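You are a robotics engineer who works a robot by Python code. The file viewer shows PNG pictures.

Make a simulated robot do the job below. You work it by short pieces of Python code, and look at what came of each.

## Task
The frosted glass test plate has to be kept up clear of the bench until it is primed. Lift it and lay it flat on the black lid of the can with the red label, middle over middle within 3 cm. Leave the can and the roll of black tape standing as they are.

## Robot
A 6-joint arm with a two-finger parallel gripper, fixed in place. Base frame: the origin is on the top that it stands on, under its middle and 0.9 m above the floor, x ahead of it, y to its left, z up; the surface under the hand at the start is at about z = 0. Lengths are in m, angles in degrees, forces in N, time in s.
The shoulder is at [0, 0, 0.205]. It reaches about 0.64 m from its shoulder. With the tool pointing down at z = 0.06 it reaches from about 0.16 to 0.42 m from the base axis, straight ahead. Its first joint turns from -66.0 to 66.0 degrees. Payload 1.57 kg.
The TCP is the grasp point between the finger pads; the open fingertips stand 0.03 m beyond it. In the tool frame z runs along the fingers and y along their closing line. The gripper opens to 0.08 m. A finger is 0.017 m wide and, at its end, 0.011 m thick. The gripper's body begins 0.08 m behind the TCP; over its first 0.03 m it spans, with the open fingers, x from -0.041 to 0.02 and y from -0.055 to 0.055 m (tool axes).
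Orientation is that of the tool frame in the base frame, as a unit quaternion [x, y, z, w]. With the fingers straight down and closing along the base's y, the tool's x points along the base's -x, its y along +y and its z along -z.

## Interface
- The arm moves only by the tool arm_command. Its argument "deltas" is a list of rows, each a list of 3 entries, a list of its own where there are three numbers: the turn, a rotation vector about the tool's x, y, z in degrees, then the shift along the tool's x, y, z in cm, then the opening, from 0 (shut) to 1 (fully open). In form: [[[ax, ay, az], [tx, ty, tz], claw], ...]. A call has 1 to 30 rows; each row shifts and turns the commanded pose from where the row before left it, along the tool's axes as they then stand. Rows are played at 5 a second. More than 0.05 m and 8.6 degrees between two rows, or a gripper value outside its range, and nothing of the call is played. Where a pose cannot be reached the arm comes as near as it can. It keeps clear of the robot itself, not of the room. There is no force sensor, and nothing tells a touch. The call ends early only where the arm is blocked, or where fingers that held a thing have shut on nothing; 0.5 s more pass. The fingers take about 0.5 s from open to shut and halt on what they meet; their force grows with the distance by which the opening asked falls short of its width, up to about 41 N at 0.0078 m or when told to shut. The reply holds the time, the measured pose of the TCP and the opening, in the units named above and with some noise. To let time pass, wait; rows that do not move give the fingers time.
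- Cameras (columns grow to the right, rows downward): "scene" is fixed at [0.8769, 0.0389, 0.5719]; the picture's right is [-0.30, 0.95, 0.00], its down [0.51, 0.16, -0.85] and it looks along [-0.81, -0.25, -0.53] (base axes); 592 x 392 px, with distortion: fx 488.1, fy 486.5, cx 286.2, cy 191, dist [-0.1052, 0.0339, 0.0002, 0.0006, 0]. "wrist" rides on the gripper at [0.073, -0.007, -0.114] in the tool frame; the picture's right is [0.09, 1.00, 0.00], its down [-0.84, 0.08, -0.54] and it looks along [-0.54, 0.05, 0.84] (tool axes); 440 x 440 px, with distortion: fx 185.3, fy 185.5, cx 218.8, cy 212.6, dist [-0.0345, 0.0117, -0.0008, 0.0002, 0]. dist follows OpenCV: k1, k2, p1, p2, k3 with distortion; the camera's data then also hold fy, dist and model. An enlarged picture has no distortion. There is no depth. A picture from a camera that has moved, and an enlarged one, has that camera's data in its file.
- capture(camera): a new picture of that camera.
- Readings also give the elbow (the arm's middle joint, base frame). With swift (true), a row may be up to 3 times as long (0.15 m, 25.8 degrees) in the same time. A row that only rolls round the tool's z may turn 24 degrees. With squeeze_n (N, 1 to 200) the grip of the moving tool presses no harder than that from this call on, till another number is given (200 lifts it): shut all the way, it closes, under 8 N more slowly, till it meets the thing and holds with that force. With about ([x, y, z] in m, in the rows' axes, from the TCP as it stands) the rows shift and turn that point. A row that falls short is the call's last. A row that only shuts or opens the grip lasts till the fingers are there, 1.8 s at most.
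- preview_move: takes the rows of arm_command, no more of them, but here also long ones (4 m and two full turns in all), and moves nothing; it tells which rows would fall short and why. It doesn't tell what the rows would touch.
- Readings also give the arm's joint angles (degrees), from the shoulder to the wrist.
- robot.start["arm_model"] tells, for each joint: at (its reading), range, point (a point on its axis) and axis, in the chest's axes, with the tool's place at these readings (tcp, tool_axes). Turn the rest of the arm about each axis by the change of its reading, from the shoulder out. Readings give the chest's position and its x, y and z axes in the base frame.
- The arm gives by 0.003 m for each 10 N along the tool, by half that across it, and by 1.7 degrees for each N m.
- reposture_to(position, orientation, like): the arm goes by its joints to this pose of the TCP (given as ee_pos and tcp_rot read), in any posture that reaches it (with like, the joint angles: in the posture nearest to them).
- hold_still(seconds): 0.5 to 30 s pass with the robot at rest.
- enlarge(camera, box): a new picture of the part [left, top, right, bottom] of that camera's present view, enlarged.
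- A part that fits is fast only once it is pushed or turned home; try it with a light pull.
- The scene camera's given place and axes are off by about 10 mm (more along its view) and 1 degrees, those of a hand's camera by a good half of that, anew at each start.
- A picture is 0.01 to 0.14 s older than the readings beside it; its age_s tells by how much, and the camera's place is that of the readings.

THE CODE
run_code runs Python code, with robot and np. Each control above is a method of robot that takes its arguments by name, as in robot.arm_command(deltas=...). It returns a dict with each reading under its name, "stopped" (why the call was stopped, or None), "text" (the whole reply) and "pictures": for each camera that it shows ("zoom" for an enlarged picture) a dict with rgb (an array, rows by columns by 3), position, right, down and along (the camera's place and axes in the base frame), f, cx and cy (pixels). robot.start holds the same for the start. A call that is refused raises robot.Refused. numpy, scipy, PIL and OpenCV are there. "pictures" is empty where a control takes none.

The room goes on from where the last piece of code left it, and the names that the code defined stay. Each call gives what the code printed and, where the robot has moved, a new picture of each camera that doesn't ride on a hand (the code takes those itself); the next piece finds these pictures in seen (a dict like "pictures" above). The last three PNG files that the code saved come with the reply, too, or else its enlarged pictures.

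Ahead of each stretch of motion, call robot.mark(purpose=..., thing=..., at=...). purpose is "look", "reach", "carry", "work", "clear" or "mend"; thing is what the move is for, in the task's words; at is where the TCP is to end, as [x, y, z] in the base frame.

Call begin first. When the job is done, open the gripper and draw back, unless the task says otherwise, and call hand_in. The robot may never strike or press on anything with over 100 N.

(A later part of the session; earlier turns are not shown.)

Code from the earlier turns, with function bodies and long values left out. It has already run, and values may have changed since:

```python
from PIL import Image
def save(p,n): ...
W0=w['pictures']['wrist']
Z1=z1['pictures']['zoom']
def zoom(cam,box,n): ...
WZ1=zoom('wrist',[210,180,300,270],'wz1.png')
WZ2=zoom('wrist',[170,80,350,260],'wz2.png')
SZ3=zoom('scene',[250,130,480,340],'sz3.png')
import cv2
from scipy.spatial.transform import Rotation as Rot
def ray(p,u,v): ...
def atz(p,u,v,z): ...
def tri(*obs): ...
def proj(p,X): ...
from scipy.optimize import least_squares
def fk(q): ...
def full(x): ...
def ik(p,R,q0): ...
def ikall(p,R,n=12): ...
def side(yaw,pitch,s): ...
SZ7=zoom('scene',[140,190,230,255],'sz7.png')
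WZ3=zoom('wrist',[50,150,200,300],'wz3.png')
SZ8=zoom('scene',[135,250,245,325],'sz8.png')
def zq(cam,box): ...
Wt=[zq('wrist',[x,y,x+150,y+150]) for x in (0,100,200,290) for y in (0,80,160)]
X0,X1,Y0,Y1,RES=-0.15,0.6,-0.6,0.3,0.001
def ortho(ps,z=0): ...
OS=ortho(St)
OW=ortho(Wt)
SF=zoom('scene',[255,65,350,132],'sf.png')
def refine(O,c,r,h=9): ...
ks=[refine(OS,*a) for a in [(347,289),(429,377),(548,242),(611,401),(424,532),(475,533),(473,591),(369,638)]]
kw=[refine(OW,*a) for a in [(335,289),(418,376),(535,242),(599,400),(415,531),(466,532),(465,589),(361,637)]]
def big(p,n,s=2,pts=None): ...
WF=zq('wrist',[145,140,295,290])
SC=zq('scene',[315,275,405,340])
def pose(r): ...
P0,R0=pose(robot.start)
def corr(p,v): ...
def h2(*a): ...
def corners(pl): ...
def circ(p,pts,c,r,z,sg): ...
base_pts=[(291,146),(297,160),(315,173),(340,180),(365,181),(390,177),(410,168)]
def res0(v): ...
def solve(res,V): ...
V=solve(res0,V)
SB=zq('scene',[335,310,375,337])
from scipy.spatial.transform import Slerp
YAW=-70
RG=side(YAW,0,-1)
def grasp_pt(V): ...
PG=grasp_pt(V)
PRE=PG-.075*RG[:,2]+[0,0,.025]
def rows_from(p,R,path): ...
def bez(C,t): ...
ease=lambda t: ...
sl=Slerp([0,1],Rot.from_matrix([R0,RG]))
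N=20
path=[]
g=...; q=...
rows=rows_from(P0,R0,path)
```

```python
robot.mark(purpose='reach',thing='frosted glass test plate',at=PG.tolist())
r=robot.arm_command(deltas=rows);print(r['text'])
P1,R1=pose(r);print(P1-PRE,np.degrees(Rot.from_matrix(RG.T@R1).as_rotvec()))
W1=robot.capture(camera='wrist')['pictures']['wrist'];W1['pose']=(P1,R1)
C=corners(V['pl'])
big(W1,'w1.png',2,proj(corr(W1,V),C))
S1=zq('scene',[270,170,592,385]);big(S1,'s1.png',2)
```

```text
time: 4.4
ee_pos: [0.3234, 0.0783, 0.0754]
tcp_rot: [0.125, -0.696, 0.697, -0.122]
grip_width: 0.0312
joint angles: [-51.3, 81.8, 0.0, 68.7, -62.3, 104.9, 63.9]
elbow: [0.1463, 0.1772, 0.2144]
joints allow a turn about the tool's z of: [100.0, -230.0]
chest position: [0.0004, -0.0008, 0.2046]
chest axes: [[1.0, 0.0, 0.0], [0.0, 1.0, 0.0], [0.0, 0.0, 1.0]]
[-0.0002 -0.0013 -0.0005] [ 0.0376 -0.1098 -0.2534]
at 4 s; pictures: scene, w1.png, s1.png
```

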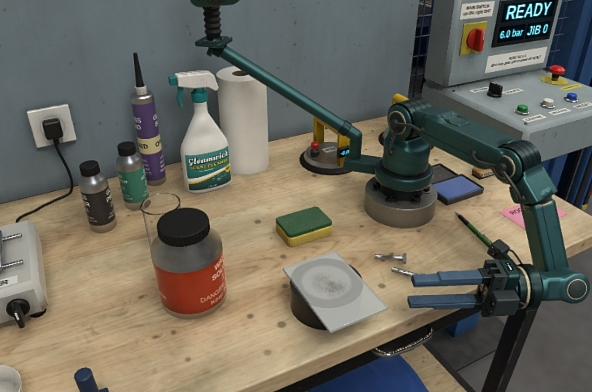

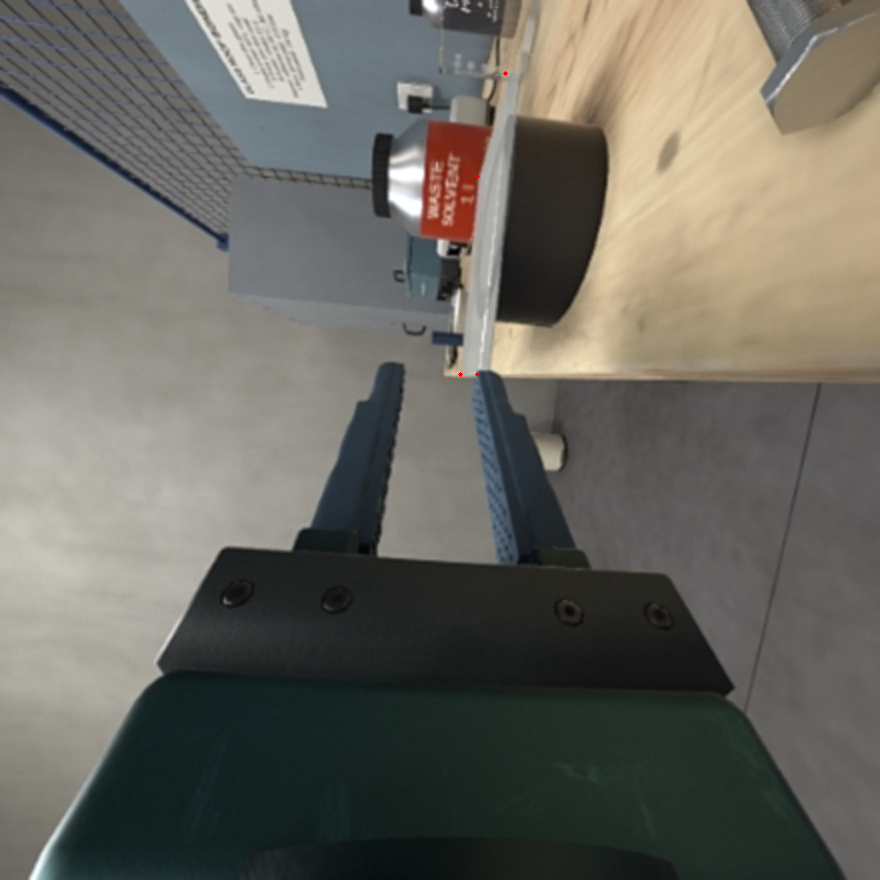

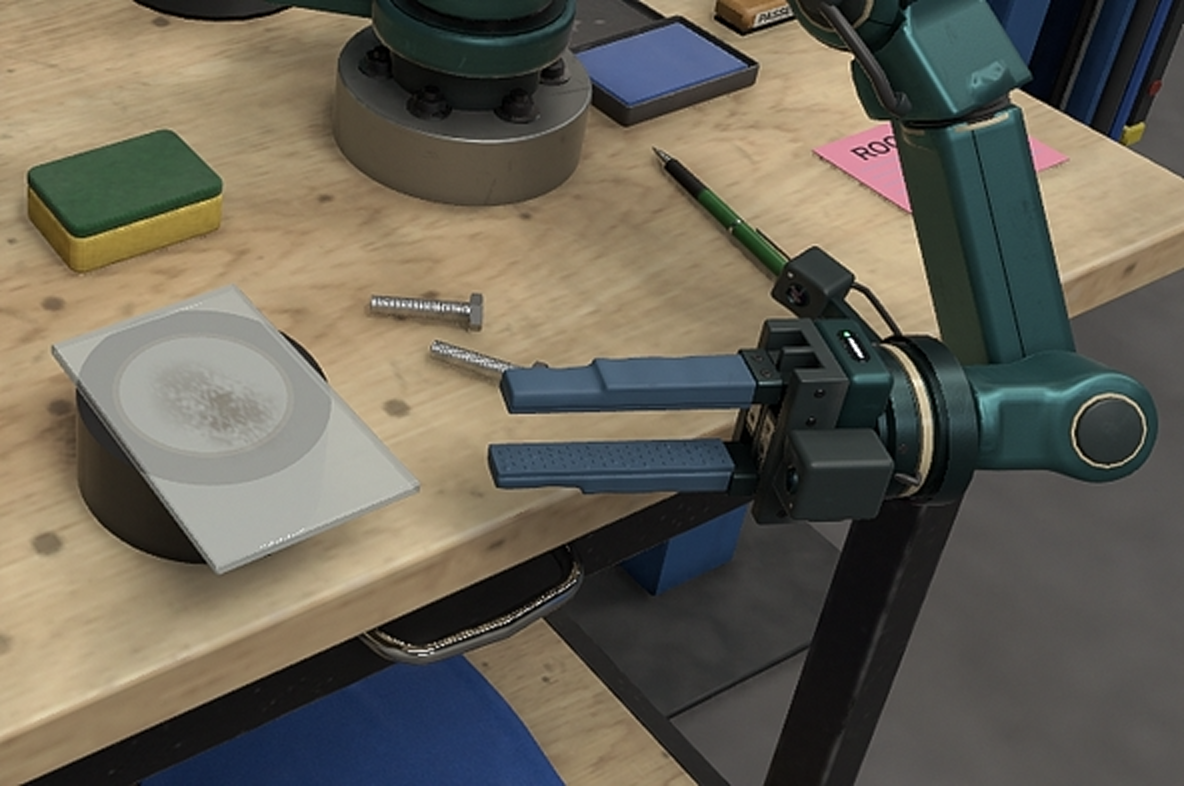

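```python
WA=zq('wrist',[175,130,275,230]);WA['pose']=(P1,R1)
WB=zq('wrist',[175,20,315,160]);WB['pose']=(P1,R1)
SA=zq('scene',[360,260,470,333])
g=r['grip_width']/2;fw=V['fw'][0]
tips=np.array([P1+R1@np.array([x,y,.03]) for y in (-g,g) for x in (fw,-fw)])
ca=V['can'];lid=np.array([[ca[0]+ca[4]*np.cos(a),ca[1]+ca[4]*np.sin(a),ca[3]] for a in np.linspace(0,6.28,12)])
big(WA,'wa.png',2,proj(corr(WA,V),np.r_[C,tips]));big(WB,'wb.png',2,proj(corr(WB,V),np.r_[C,lid]));big(SA,'sa.png',2,proj(corr(SA,V),np.r_[C,tips]))
print(proj(corr(WA,V),np.r_[C,tips])*2,proj(corr(WB,V),C)*2,proj(corr(SA,V),tips)*2)
```

```text
[[ 558.5312 -374.3928]
 [ 685.1424 -842.9762]
 [ 555.169   502.7079]
 [ 479.7744  499.6267]
 [ 234.515   459.0218]
 [ 229.0945  597.0282]
 [ 539.2319  483.4252]
 [ 519.0713  619.0905]] [[ 397.4483  431.036 ]
 [ 486.015   103.2536]
 [ 395.0963 1044.5835]
 [ 342.3564 1042.4281]] [[533.5959 212.3807]
 [563.411  292.1035]
 [504.9573 375.6985]
 [533.5245 456.6461]]
at 4 s; pictures: wa.png, wb.png, sa.png
```

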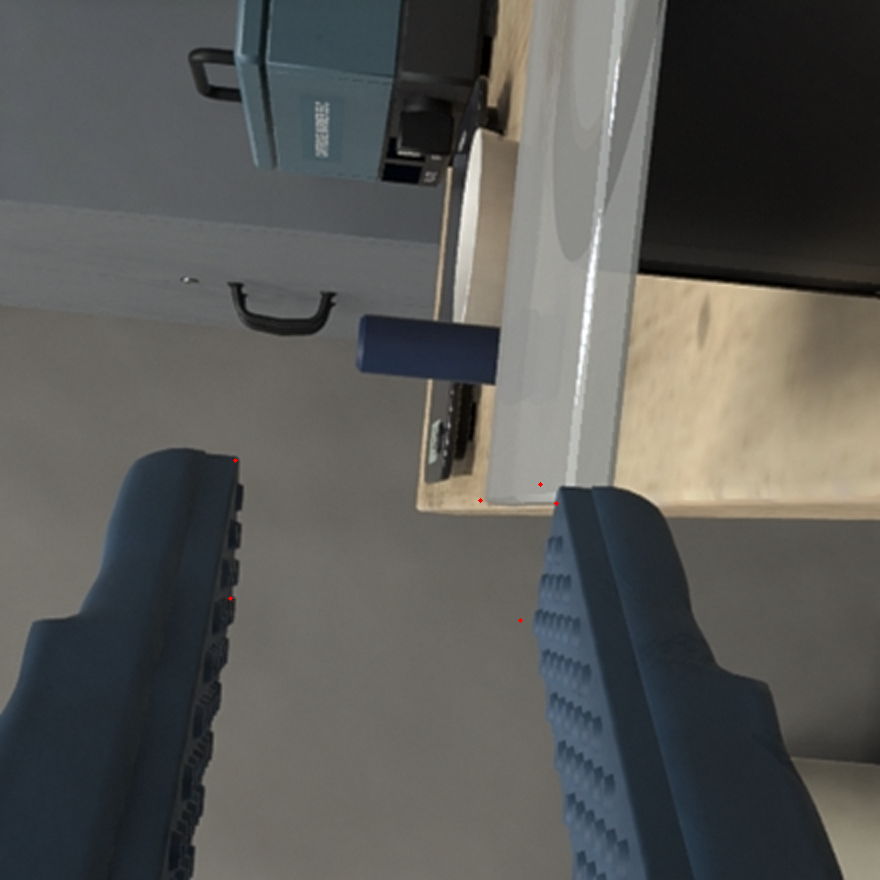

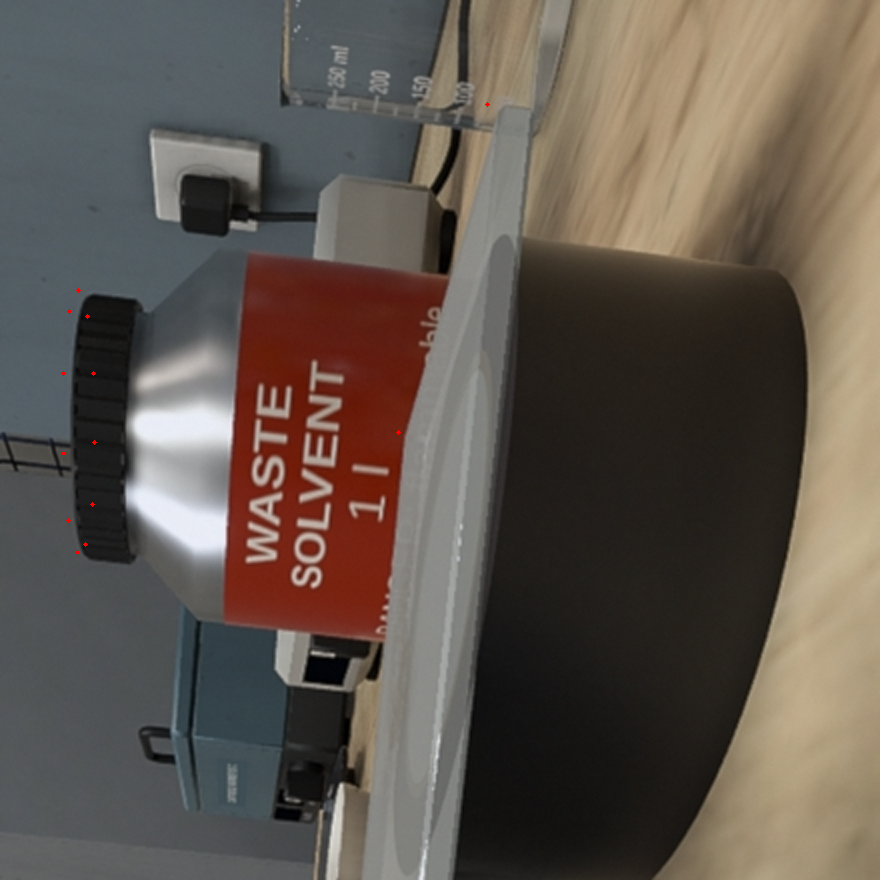

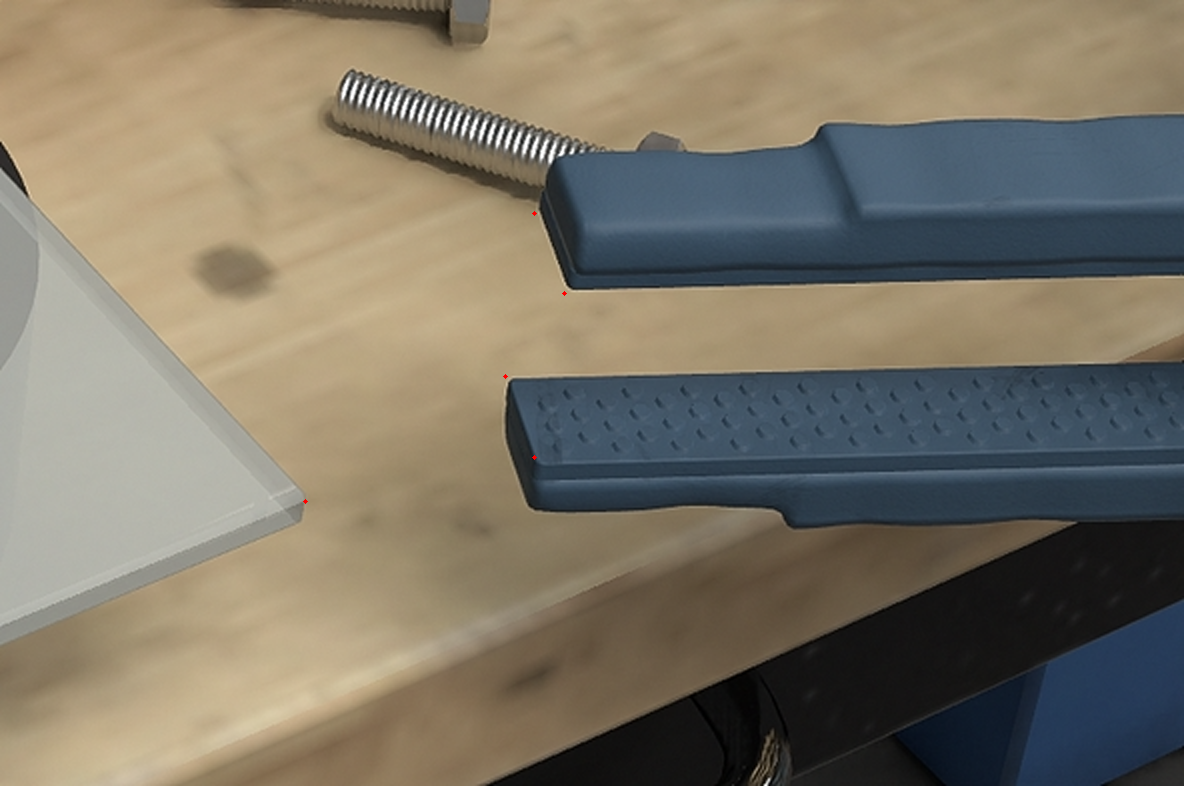

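```python
WN=zq('wrist',[85,0,170,70]);Image.fromarray(np.asarray(WN['rgb']).astype(np.uint8)).rotate(-90,expand=True).save('wn.png')
```

```text
at 4 s; pictures: wn.png
```

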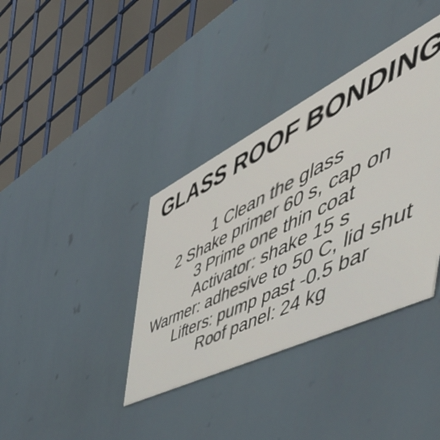

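```python
def imgcirc(p,pts,c,rad,z,sg):
    a=np.linspace(0,2*np.pi,721);U=proj(p,np.c_[c[0]+rad*np.cos(a),c[1]+rad*np.sin(a),np.full(721,z)]);out=[]
    for q in pts:
        i=np.argmin(np.linalg.norm((U[:-1]+U[1:])/2-q,axis=1));d=U[i+1]-U[i];e=np.array(q)-U[i];out.append((d[0]*e[1]-d[1]*e[0])/np.linalg.norm(d)/sg)
    return out
def tang(p,pts,c,rad,sg):
    out=[]
    for q in pts:
        o,d=ray(p,*q);d=d[:2]/np.linalg.norm(d[:2]);e=c-o[:2];out.append((abs(d[0]*e[1]-d[1]*e[0])-rad)/sg)
    return out
V['g1']=np.array([.0163]);V['d1']=np.zeros(6)
def res1(v):
    r=res0(v);C=corners(v['pl']);fw=v['fw'][0];g=v['g1'][0]
    r+=list(v['d1'][:3]/.0005)+list(v['d1'][3:]/.002)
    dR=Rot.from_rotvec(v['d1'][3:]).as_matrix();Pp=P1+v['d1'][:3];Rr=dR@R1
    def cw(p):
        q=corr(p,v);q['position']=Pp+dR@(q['position']-P1)
        for k in ('right','down','along'):q[k]=dR@q[k]
        return q
    a,b=cw(WA),cw(WB)
    tips=np.array([Pp+Rr@np.array([x,y,.03]) for y in (-g,g) for x in (fw,-fw)])
    r+=list((proj(a,np.r_[C[3:],tips[[0,2]]])-np.array(h2((488,503),(238,457),(560,487)))).ravel()/1.2)
    r+=list((proj(b,np.array([C[0],C[1],C[1]-[0,0,v['th'][0]]]))-np.array(h2((407,435),(499,105),(530,107)))).ravel()/1.2)
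    r+=list((proj(corr(SA,v),tips)-np.array(h2((540,208),(570,289),(510,379),(538,464)))).ravel()/1.5)
    r+=imgcirc(b,h2((808,390),(781,600),(715,795)),v['roll'],v['roll'][2],0,1.5)
    r+=imgcirc(b,h2((72,420)),v['can'],v['can'][4],v['can'][3],1.)
    r+=tang(b,h2((105,295),(105,561)),v['can'][:2],v['can'][4]+.0008,.001)
    r+=tang(b,h2((280,256),(250,626)),v['can'][:2],v['can'][2],.001)
    r+=tang(b,h2((640,252)),v['roll'][:2],v['roll'][2],.001)+tang(a,h2((700,279)),v['roll'][:2],v['roll'][2],.001)
    return r
V=solve(res1,V);PG2=grasp_pt(V);print(PG,PG2)
```

```text
st [0.0027 0.0022 0.0003] +- [0.0018 0.0022 0.0019]
sr [-0.0071  0.0032  0.0091] +- [0.0023 0.002  0.0025]
wt [ 0.     -0.0009 -0.0069] +- [0.0005 0.0004 0.0008]
wr [-0.0041  0.0073 -0.0013] +- [0.0021 0.0021 0.0022]
pl [ 0.3324 -0.0646  0.0533  0.7782  0.1491  0.0984] +- [0.0006 0.0005 0.0004 0.0033 0.0005 0.0005]
roll [ 0.3185 -0.0786  0.0572] +- [0.0007 0.0006 0.0003]
can [ 0.3685 -0.2896  0.0545  0.1523  0.0383] +- [0.001  0.0008 0.0005 0.0005 0.0002]
base [0.0733] +- [0.0012]
fw [0.0081] +- [0.0002]
th [0.0046] +- [0.0004]
g1 [0.0164] +- [0.0002]
d1 [-0.0003  0.0001  0.001  -0.0015 -0.0001 -0.0025] +- [0.0006 0.0005 0.0005 0.0023 0.0018 0.0025]
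[ 0.3  0.3  0.  -0.5  0.2  0.7  0.  -0.2 -1.7 -0.5  0.8 -0.1  0.3  0.6
 -0.4  0.5 -0.4  0.5 -0.6  0.8 -0.6  0.   0.1  0.   0.8 -2.7 -0.1 -0.
  0.3 -0.3  0.3 -1.  -1.   0.   0.3 -0.8  0.4  0.4  0.1 -0.4 -1.1  0.9
  0.5 -0.1  0.3  0.7  0.2  0.4  1.4  0.4  1.3  0.8  0.6  0.   0.2  0.4
  0.9 -0.4  0.8 -0.6 -0.7 -0.7 -0.5  2.2  3.2  1.5 -0.8 -2.  -1.1 -0.
 -0.1  0.3  1.  -1.1 -1.9  0.2 -0.4  0.1 -0.6 -0.2  0.2  0.5 -0.  -0.5
 -0.6 -0.2  0.   0.1  0.1  0.  -0.1 -0.1 -0.5 -0.  -0.1 -0.3  0.4 -0.1
  0.1  0.   0.4  0.  -0.7 -0.3  0.4  0.2 -0.2  0.   1.3 -0.5 -0.6  0.7
 -0.6  0.2  1.9 -0.8 -0.  -1.2  0.5 -0.3 -0.3  0.7 -0.4 -0.6  0.  -0.2
  1.1 -0.2 -0.1  0.5 -0.2 -0.2 -0.2  0.1 -0.5  0.3 -0.3 -0.2  0.4  1.3
  1.9  0.3 -0.2 -0.1 -0.2  0.8  0.3  0.7]
[0.3493 0.0092 0.0509] [0.3483 0.009  0.051 ]
at 4 s; pictures: none, as the robot has not moved
```

```python
PG=np.array([PG2[0]+.0003,PG2[1]+.0005,.0507]);zg=RG[:,2]
N=9;path=[(bez([PRE,PG-.068*zg,PG-.055*zg,PG],ease(i/N)),RG,.4) for i in range(1,N+1)]
for p,_,_ in path: print(round((p-PG)@zg,4),p[2].round(4))
robot.mark(purpose='reach',thing='frosted glass test plate',at=PG.tolist())
r=robot.arm_command(deltas=rows_from(PRE,RG,path));print(r['text'])
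P2,R2=pose(r);print(P2-PG,np.degrees(Rot.from_matrix(RG.T@R2).as_rotvec()))
W2=zq('wrist',[150,130,290,270]);W2['pose']=(P2,R2);C=corners(V['pl'])
big(W2,'w2.png',2,proj(corr(W2,V),C))
S2=zq('scene',[275,230,470,360]);big(S2,'s2.png',2,proj(corr(S2,V),C))
```

```text
-0.0737 0.0734
-0.0716 0.0675
-0.0675 0.0609
-0.0604 0.0557
-0.0495 0.0525
-0.0349 0.0511
-0.0189 0.0508
-0.0055 0.0507
0.0 0.0507
time: 6.7
ee_pos: [0.3478, 0.0081, 0.0504]
tcp_rot: [0.125, -0.696, 0.697, -0.122]
grip_width: 0.0312
joint angles: [-39.5, 81.5, 0.0, 80.7, -71.5, 95.9, 73.0]
elbow: [0.1758, 0.1444, 0.2157]
joints allow a turn about the tool's z of: [100.0, -240.0]
chest position: [0.0004, -0.0008, 0.2046]
chest axes: [[1.0, 0.0, 0.0], [0.0, 1.0, 0.0], [0.0, 0.0, 1.0]]
[-0.0008 -0.0014 -0.0003] [ 0.0376 -0.1098 -0.2534]
at 7 s; pictures: scene, w2.png, s2.png
```

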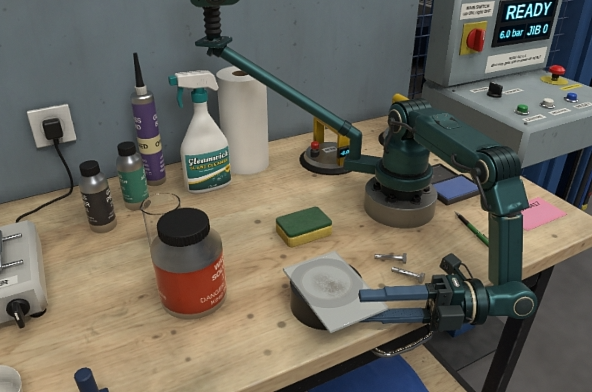

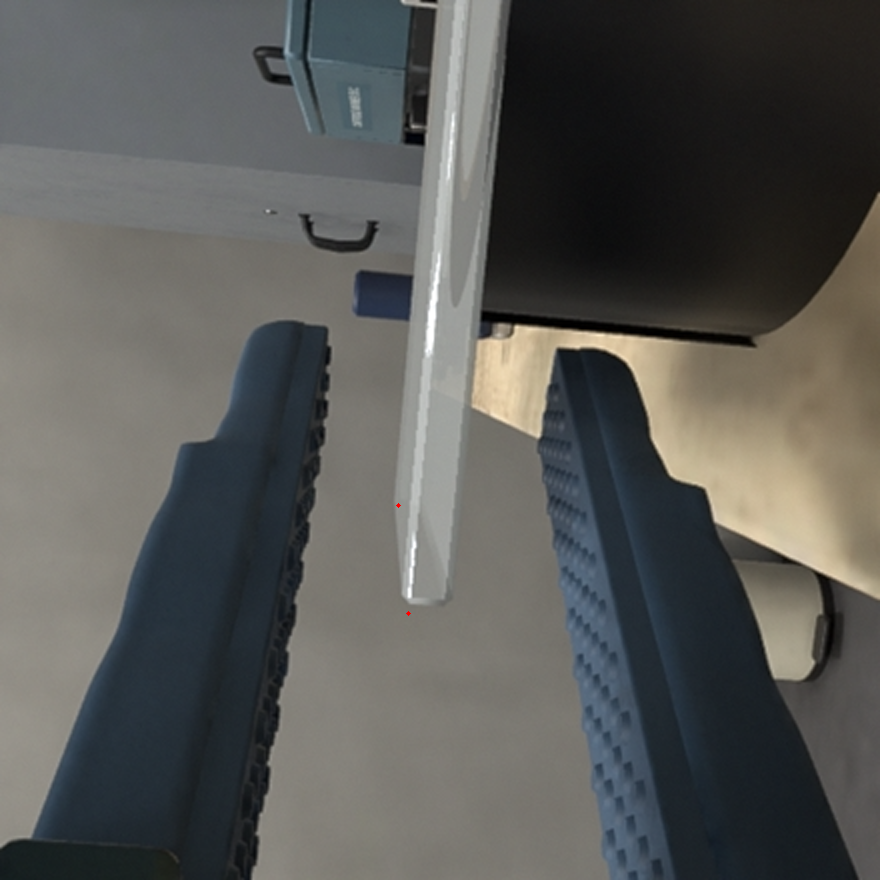

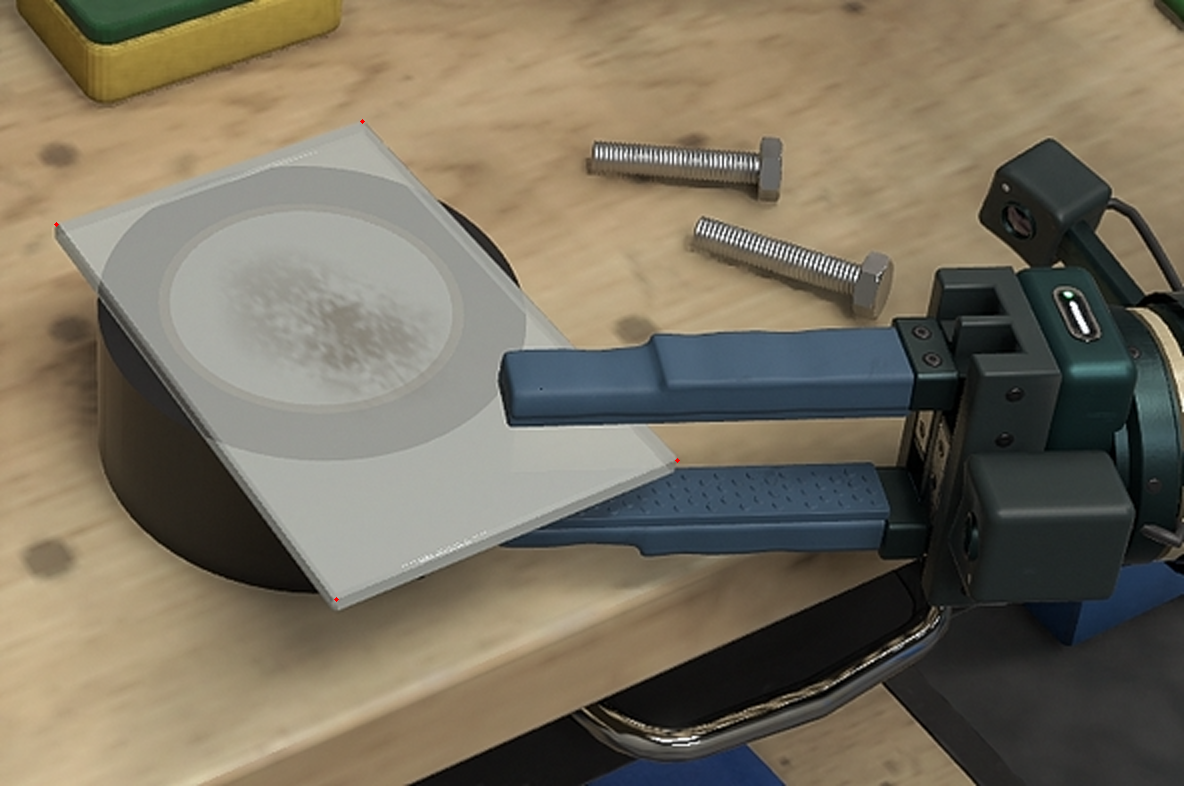

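```python
r=robot.arm_command(deltas=[[[0,0,0],[0,0,0],0.0]]);print(r['text'])
P3,R3=pose(r)
W3=zq('wrist',[150,130,290,270]);W3['pose']=(P3,R3)
big(W3,'w3.png',2,proj(corr(W3,V),C))
S3=zq('scene',[275,230,470,360]);big(S3,'s3.png',2,proj(corr(S3,V),C))
```

```text
time: 7.3
ee_pos: [0.348, 0.0081, 0.0509]
tcp_rot: [0.124, -0.695, 0.698, -0.123]
grip_width: 0.0057
joint angles: [-39.4, 81.5, 0.0, 80.8, -71.6, 95.9, 73.0]
elbow: [0.1758, 0.1444, 0.2157]
joints allow a turn about the tool's z of: [100.0, -240.0]
chest position: [0.0004, -0.0008, 0.2046]
chest axes: [[1.0, 0.0, 0.0], [0.0, 1.0, 0.0], [0.0, 0.0, 1.0]]
at 7 s; pictures: scene, w3.png, s3.png
```

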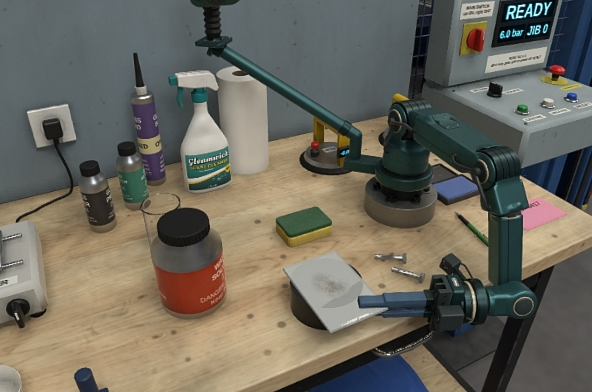

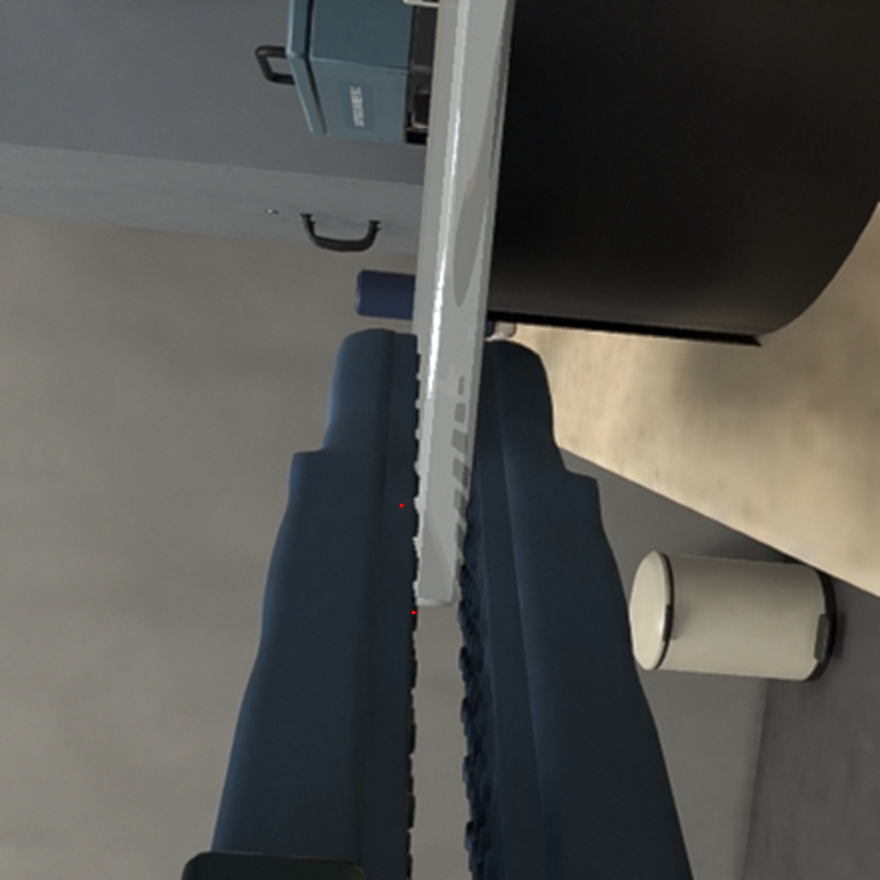

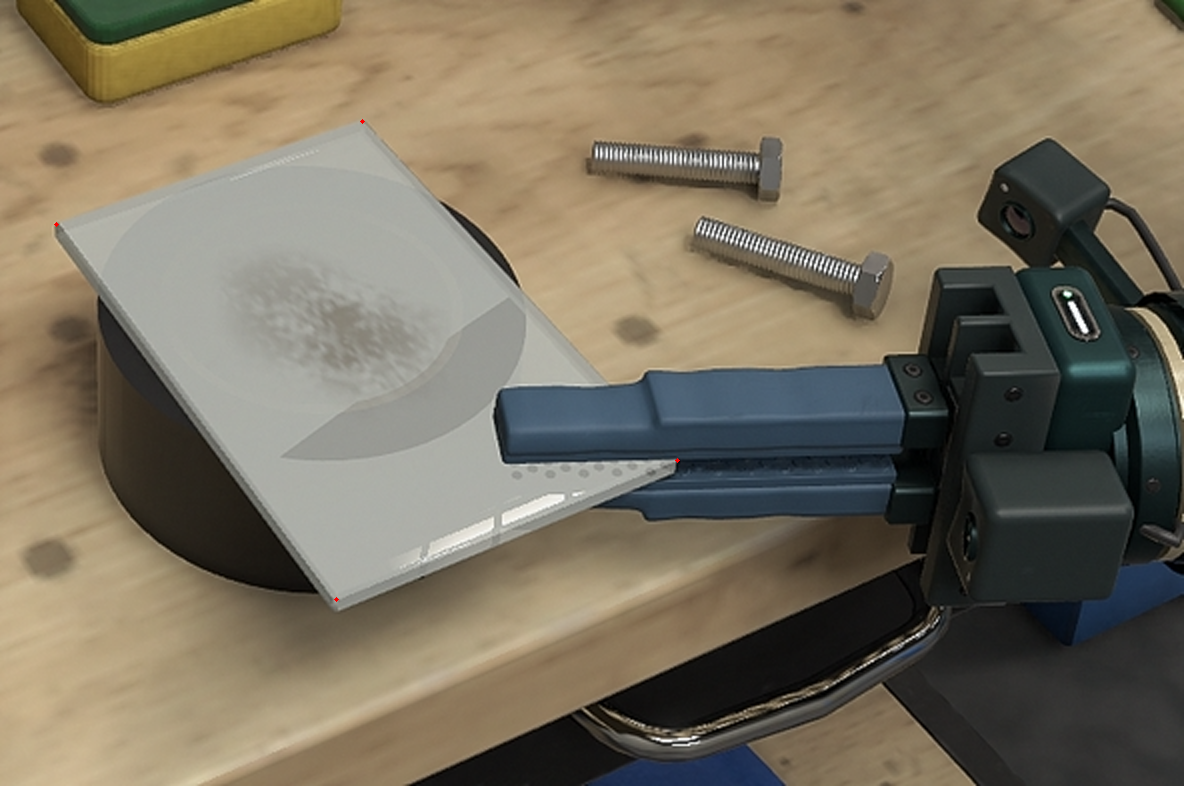

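```python
PL=PG+np.r_[V['can'][:2]-V['pl'][:2]+.002*np.array([.5,.86]),V['can'][3]-.048];print(PL)
robot.mark(purpose='carry',thing='frosted glass test plate',at=PL.tolist())
UP=PG+[0,0,.035]
r=robot.arm_command(deltas=rows_from(PG,RG,[(PG+(UP-PG)*t,RG,0) for t in (.15,.5,1)]));print(r['text'])
P4,R4=pose(r);Ct=(C-P3)@R3
W4=zq('wrist',[120,40,340,260]);W4['pose']=(P4,R4)
big(W4,'w4.png',2,proj(corr(W4,V),P4+Ct@R4.T))
S4=zq('scene',[275,215,470,345]);big(S4,'s4.png',2,proj(corr(S4,V),P4+Ct@R4.T))
```

```text
[ 0.3857 -0.2138  0.155 ]
time: 8.5
ee_pos: [0.3491, 0.008, 0.0845]
tcp_rot: [-0.124, 0.698, -0.695, 0.123]
grip_width: 0.0057
joint angles: [-39.4, 73.3, 0.0, 87.7, -71.6, 96.0, 72.0]
elbow: [0.1729, 0.1417, 0.2465]
joints allow a turn about the tool's z of: [100.0, -240.0]
chest position: [0.0004, -0.0008, 0.2046]
chest axes: [[1.0, 0.0, 0.0], [0.0, 1.0, 0.0], [0.0, 0.0, 1.0]]
at 9 s; pictures: scene, w4.png, s4.png
```

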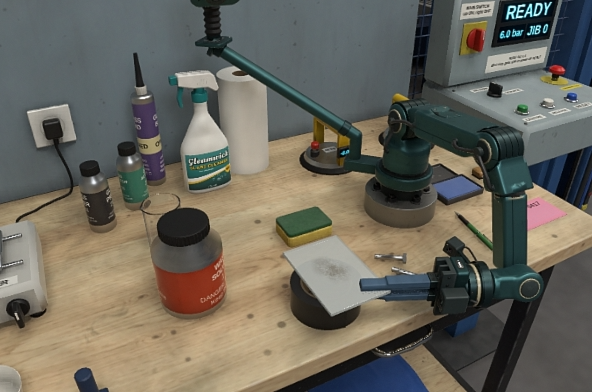

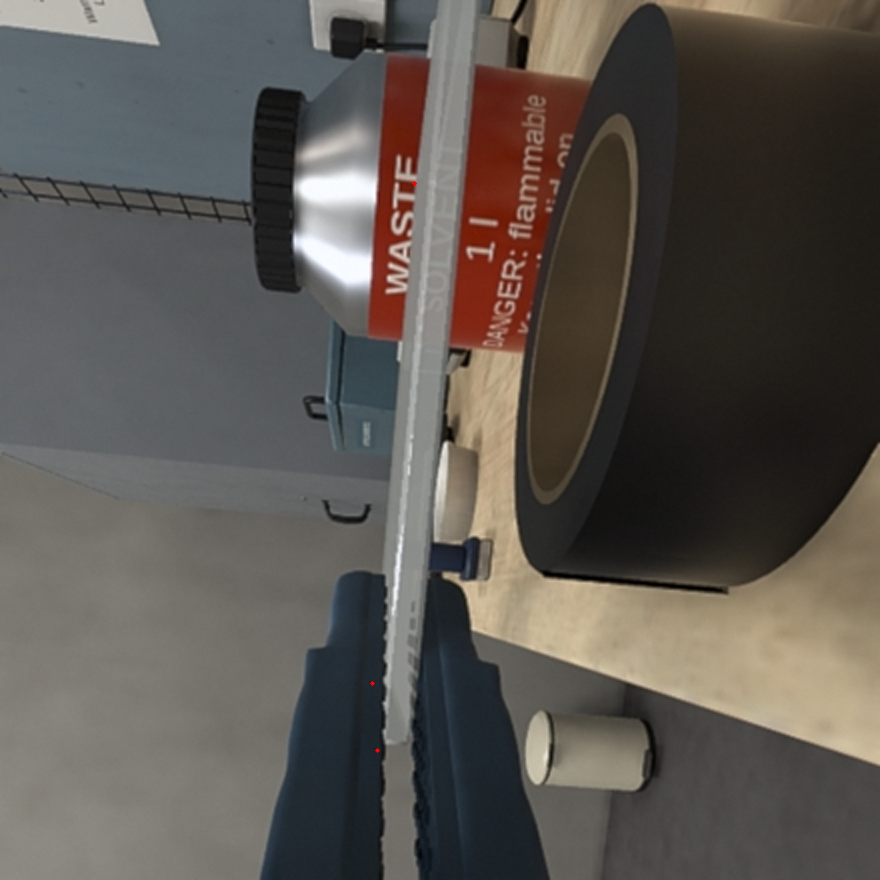

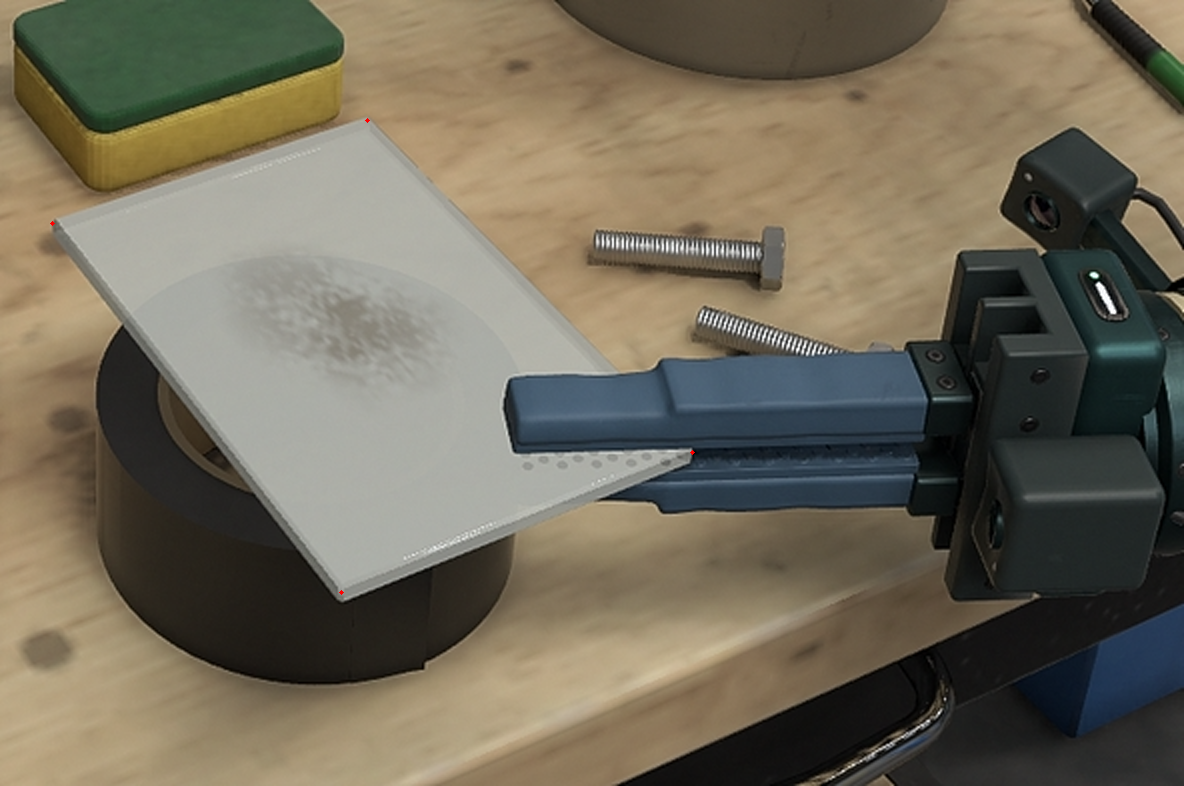

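```python
HOV=PL+[0,0,.015];N=15
path=[(bez([UP,UP+[0,0,.115],PL+[-.008,.05,.055],HOV],ease(i/N)),RG,0) for i in range(1,N+1)]
q=np.array(r['joint angles']);ok=True
for p,R,_ in path:
    Cw=p+Ct@R.T;d=-cv2.pointPolygonTest((Cw[:,:2]*1000).astype(np.float32),tuple(V['can'][:2]*1000),True)/1000-V['can'][2]
    q,e=ik(p,R,q);print(p,'side gap',round(d,3),'over lid',round(p[2]-PL[2],3),np.round(q));ok&=(d>.02 or p[2]-PL[2]>.0145) and e<1e-3
rows=rows_from(UP,RG,path);pv=robot.preview_move(deltas=rows)['text'];print(pv,ok)
assert ok and 'every row' in pv
r=robot.arm_command(deltas=rows);print(r['text'])
P5,R5=pose(r);ca=V['can'];lid=np.array([[ca[0]+ca[4]*np.cos(a),ca[1]+ca[4]*np.sin(a),ca[3]] for a in np.linspace(0,6.28,24)])
print((P5+Ct@R5.T).mean(0),ca, np.degrees(Rot.from_matrix(RG.T@R5).as_rotvec()))
W5=zq('wrist',[130,40,350,260]);W5['pose']=(P5,R5)
big(W5,'w5.png',2,proj(corr(W5,V),np.r_[P5+Ct@R5.T,lid]))
S5=zq('scene',[110,170,290,290]);big(S5,'s5.png',2,proj(corr(S5,V),np.r_[P5+Ct@R5.T,lid]))
```

```text
[0.3486 0.0095 0.09  ] side gap 0.095 over lid -0.065 [-40.  72.   0.  88. -72.  96.  71.]
[0.3488 0.0084 0.1017] side gap 0.094 over lid -0.053 [-39.  70.   0.  90. -72.  97.  71.]
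[0.3495 0.0043 0.1182] side gap 0.09 over lid -0.037 [-39.  66.   0.  93. -73.  97.  70.]
[ 0.351  -0.0049  0.1368] side gap 0.081 over lid -0.018 [-37.  61.   0.  97. -74.  96.  69.]
[ 0.3536 -0.0202  0.1548] side gap 0.066 over lid -0.0 [-34.  57.   0. 101. -77.  95.  68.]
[ 0.3572 -0.0419  0.1703] side gap 0.044 over lid 0.015 [-30.  52.   0. 105. -80.  94.  68.]
[ 0.3617 -0.0687  0.1819] side gap 0.019 over lid 0.027 [-25.  49.   0. 109. -85.  92.  68.]
[ 0.3666 -0.0984  0.1889] side gap -0.007 over lid 0.034 [-19.  46.   0. 112. -91.  90.  68.]
[ 0.3716 -0.1281  0.1914] side gap -0.031 over lid 0.036 [-13.  45.   0. 113. -97.  87.  69.]
[ 0.3761 -0.1552  0.1902] side gap -0.054 over lid 0.035 [  -7.   45.    0.  113. -102.   85.   69.]
[ 0.3798 -0.1777  0.1862] side gap -0.073 over lid 0.031 [  -2.   46.    0.  113. -107.   84.   70.]
[ 0.3826 -0.1945  0.1808] side gap -0.086 over lid 0.026 [   1.   48.    0.  112. -110.   83.   71.]
[ 0.3844 -0.2057  0.1754] side gap -0.096 over lid 0.02 [   4.   49.    0.  111. -112.   82.   71.]
[ 0.3854 -0.2118  0.1715] side gap -0.101 over lid 0.017 [   5.   50.    0.  110. -114.   82.   72.]
[ 0.3857 -0.2138  0.17  ] side gap -0.102 over lid 0.015 [   5.   51.    0.  110. -114.   82.   72.]
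every row is in reach True
time: 12.0
ee_pos: [0.3868, -0.2142, 0.1692]
tcp_rot: [0.123, -0.696, 0.697, -0.125]
grip_width: 0.0057
joint angles: [5.5, 50.5, 0.0, 109.8, -114.3, 81.7, 72.1]
elbow: [0.1921, -0.017, 0.331]
joints allow a turn about the tool's z of: [100.0, -240.0]
chest position: [0.0004, -0.0008, 0.2046]
chest axes: [[1.0, 0.0, 0.0], [0.0, 1.0, 0.0], [0.0, 0.0, 1.0]]
[ 0.3713 -0.2869  0.1713] [ 0.3685 -0.2896  0.0545  0.1523  0.0383] [ 0.1079 -0.1895  0.1455]
at 12 s; pictures: scene, w5.png, s5.png
```

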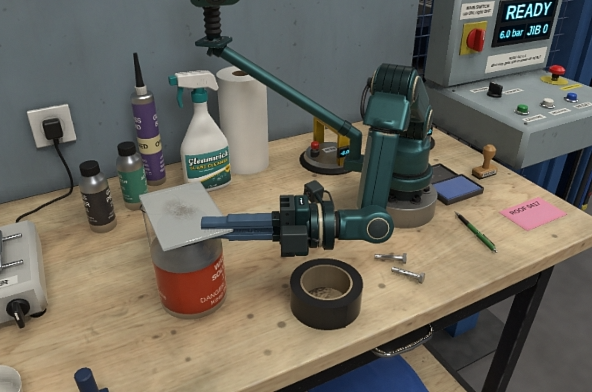

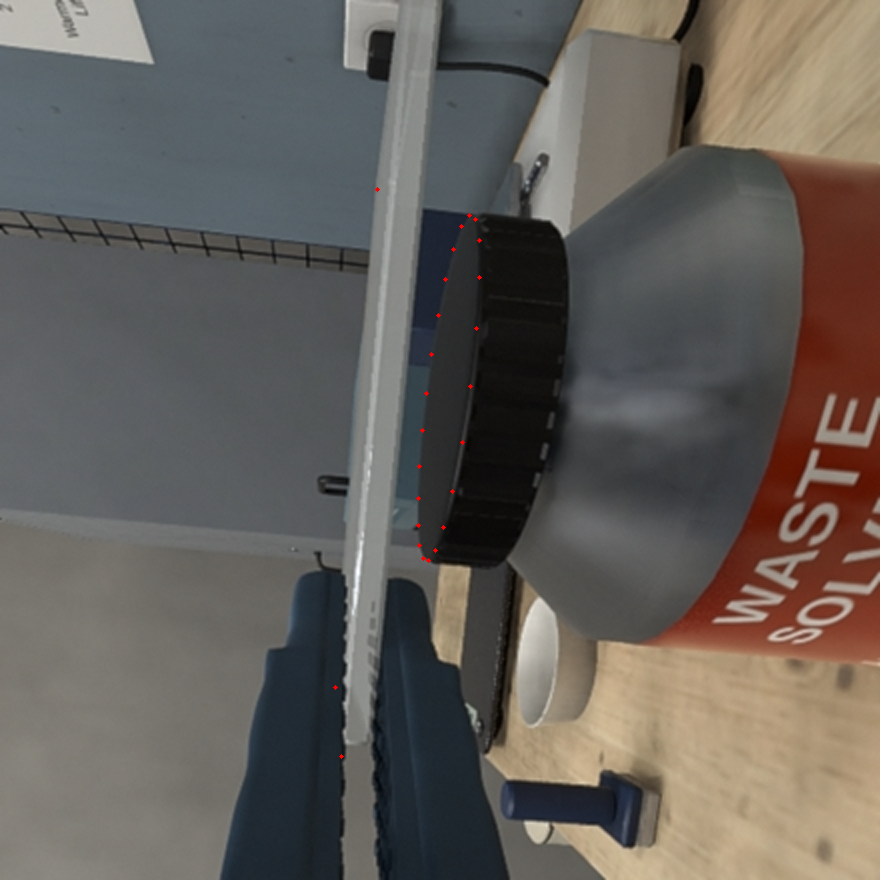

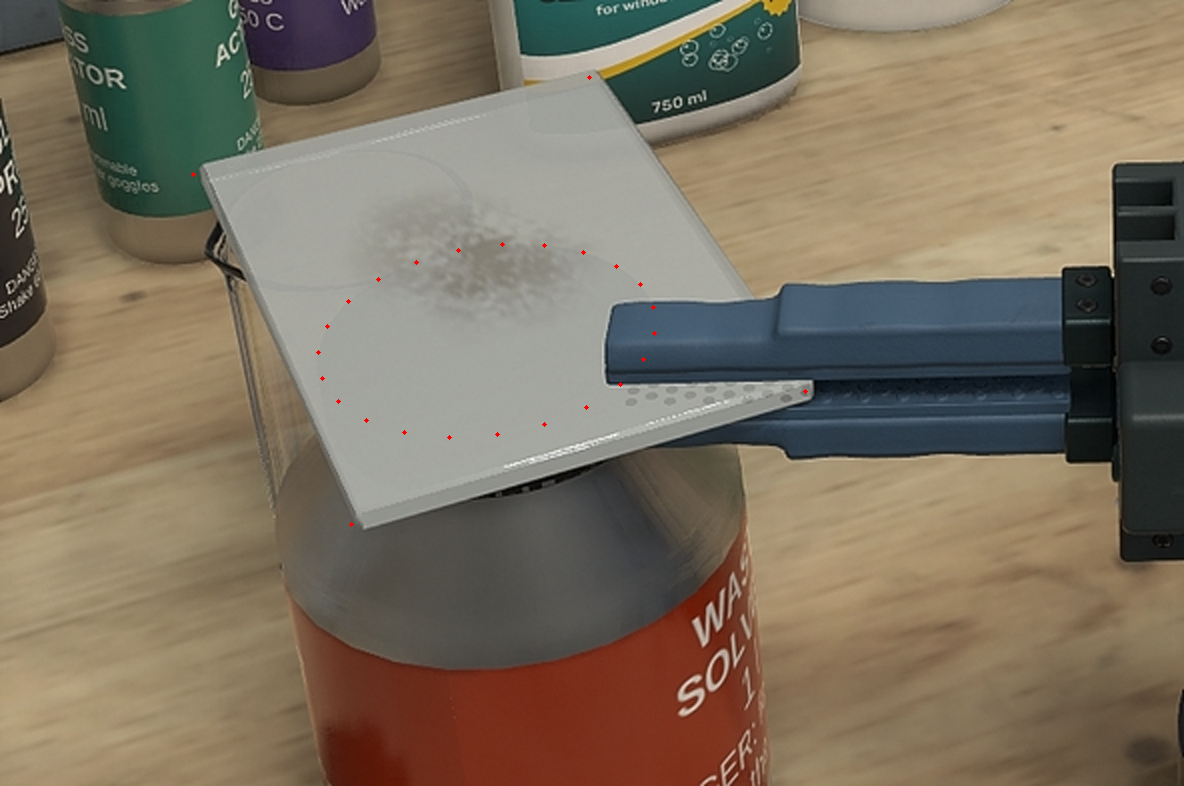

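```python
PD=HOV+[-.0008,-.0005,-.0143]
robot.mark(purpose='carry',thing='frosted glass test plate',at=PD.tolist())
r=robot.arm_command(deltas=rows_from(HOV,RG,[(HOV+(PD-HOV)*t,RG,0) for t in (.3,.65,.88,1)]));print(r['text'])
P6,R6=pose(r)
W6=zq('wrist',[160,75,300,215]);W6['pose']=(P6,R6);big(W6,'w6.png',2)
S6=zq('scene',[110,170,290,290]);big(S6,'s6.png',2)
```

```text
time: 13.1
ee_pos: [0.3859, -0.2142, 0.1552]
tcp_rot: [0.123, -0.695, 0.698, -0.123]
grip_width: 0.0057
joint angles: [5.6, 53.2, 0.0, 109.4, -114.7, 82.8, 74.3]
elbow: [0.1977, -0.0178, 0.32]
joints allow a turn about the tool's z of: [90.0, -240.0]
chest position: [0.0004, -0.0008, 0.2046]
chest axes: [[1.0, 0.0, 0.0], [0.0, 1.0, 0.0], [0.0, 0.0, 1.0]]
at 13 s; pictures: scene, w6.png, s6.png
```

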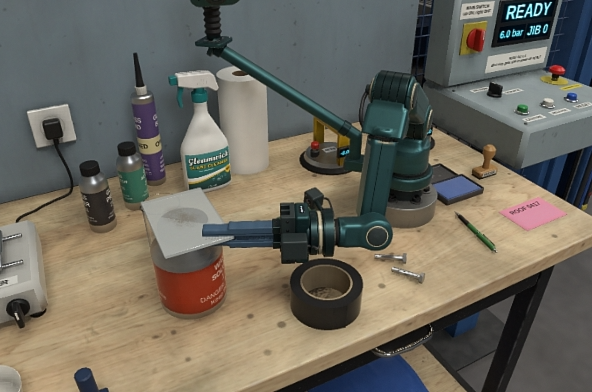

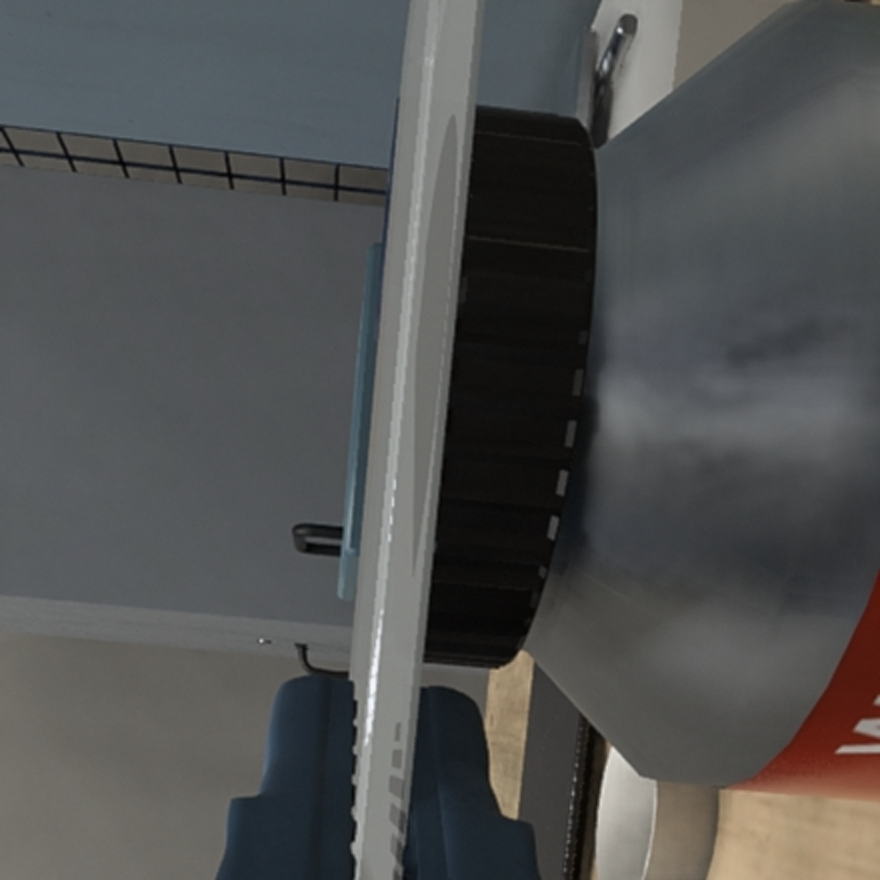

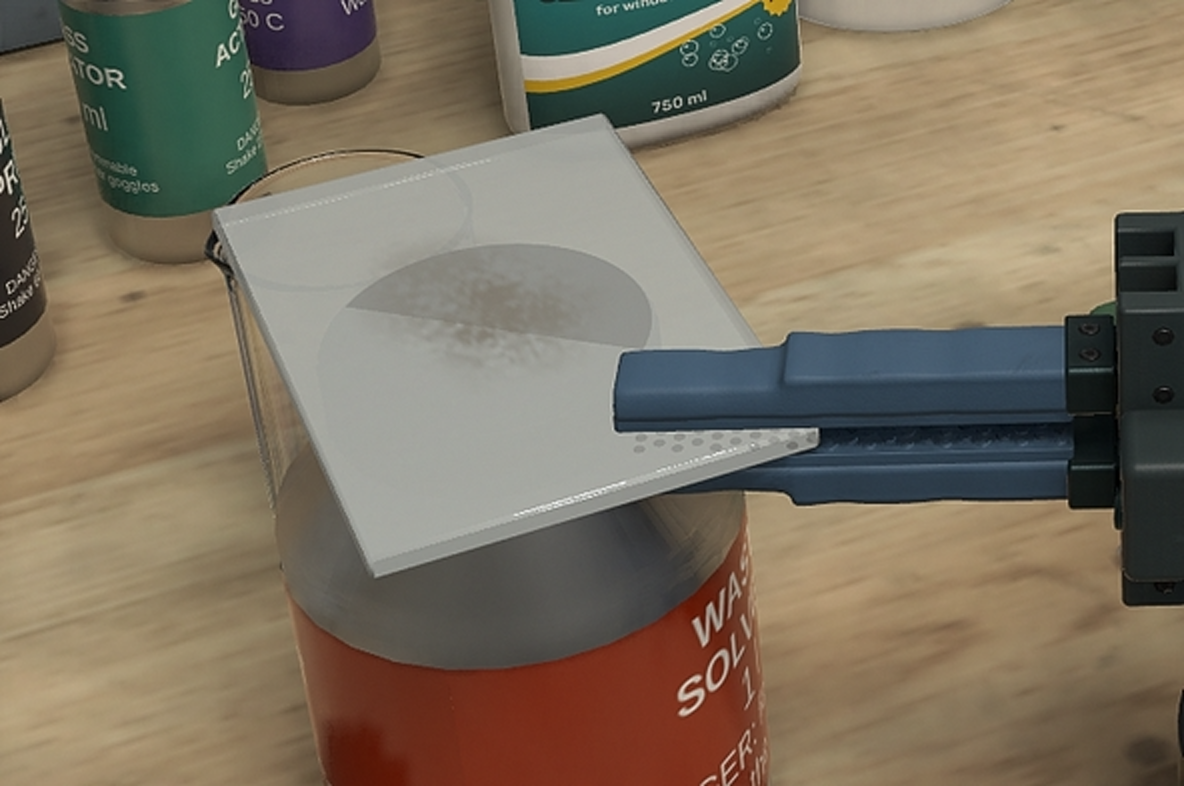

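```python
END=PD-.105*zg+[0,0,.015]
path=[(PD,RG,.3),(PD,RG,.3)]+[(PD-d*zg+[0,0,h],RG,g) for d,h,g in [(.006,0,.3),(.02,0,.3),(.04,0,.3),(.062,0,.3),(.082,.005,.5),(.098,.012,.8),(.105,.015,1)]]
rows=rows_from(PD,RG,path);pv=robot.preview_move(deltas=rows)['text'];print(pv);assert 'every row' in pv
robot.mark(purpose='clear',thing='frosted glass test plate',at=END.tolist())
r=robot.arm_command(deltas=rows);print(r['text'])
P7,R7=pose(r)
W7=zq('wrist',[130,40,350,260]);W7['pose']=(P7,R7);big(W7,'w7.png',2)
S7=zq('scene',[110,170,290,290]);big(S7,'s7.png',2,proj(corr(S7,V),lid))
ro=V['roll'];S8=zq('scene',[270,235,400,345]);big(S8,'s8.png',1,proj(corr(S8,V),np.array([[ro[0]+ro[2]*np.cos(a),ro[1]+ro[2]*np.sin(a),.0485] for a in np.linspace(0,6.28,24)])))
```

```text
every row is in reach
time: 15.7
ee_pos: [0.3491, -0.1149, 0.1685]
tcp_rot: [0.123, -0.696, 0.697, -0.122]
grip_width: 0.0797
joint angles: [-16.8, 47.1, 0.0, 119.4, -93.1, 89.4, 76.5]
elbow: [0.1701, 0.0539, 0.3424]
joints allow a turn about the tool's z of: [90.0, -240.0]
chest position: [0.0004, -0.0008, 0.2046]
chest axes: [[1.0, 0.0, 0.0], [0.0, 1.0, 0.0], [0.0, 0.0, 1.0]]
at 16 s; pictures: scene, w7.png, s7.png, s8.png
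```

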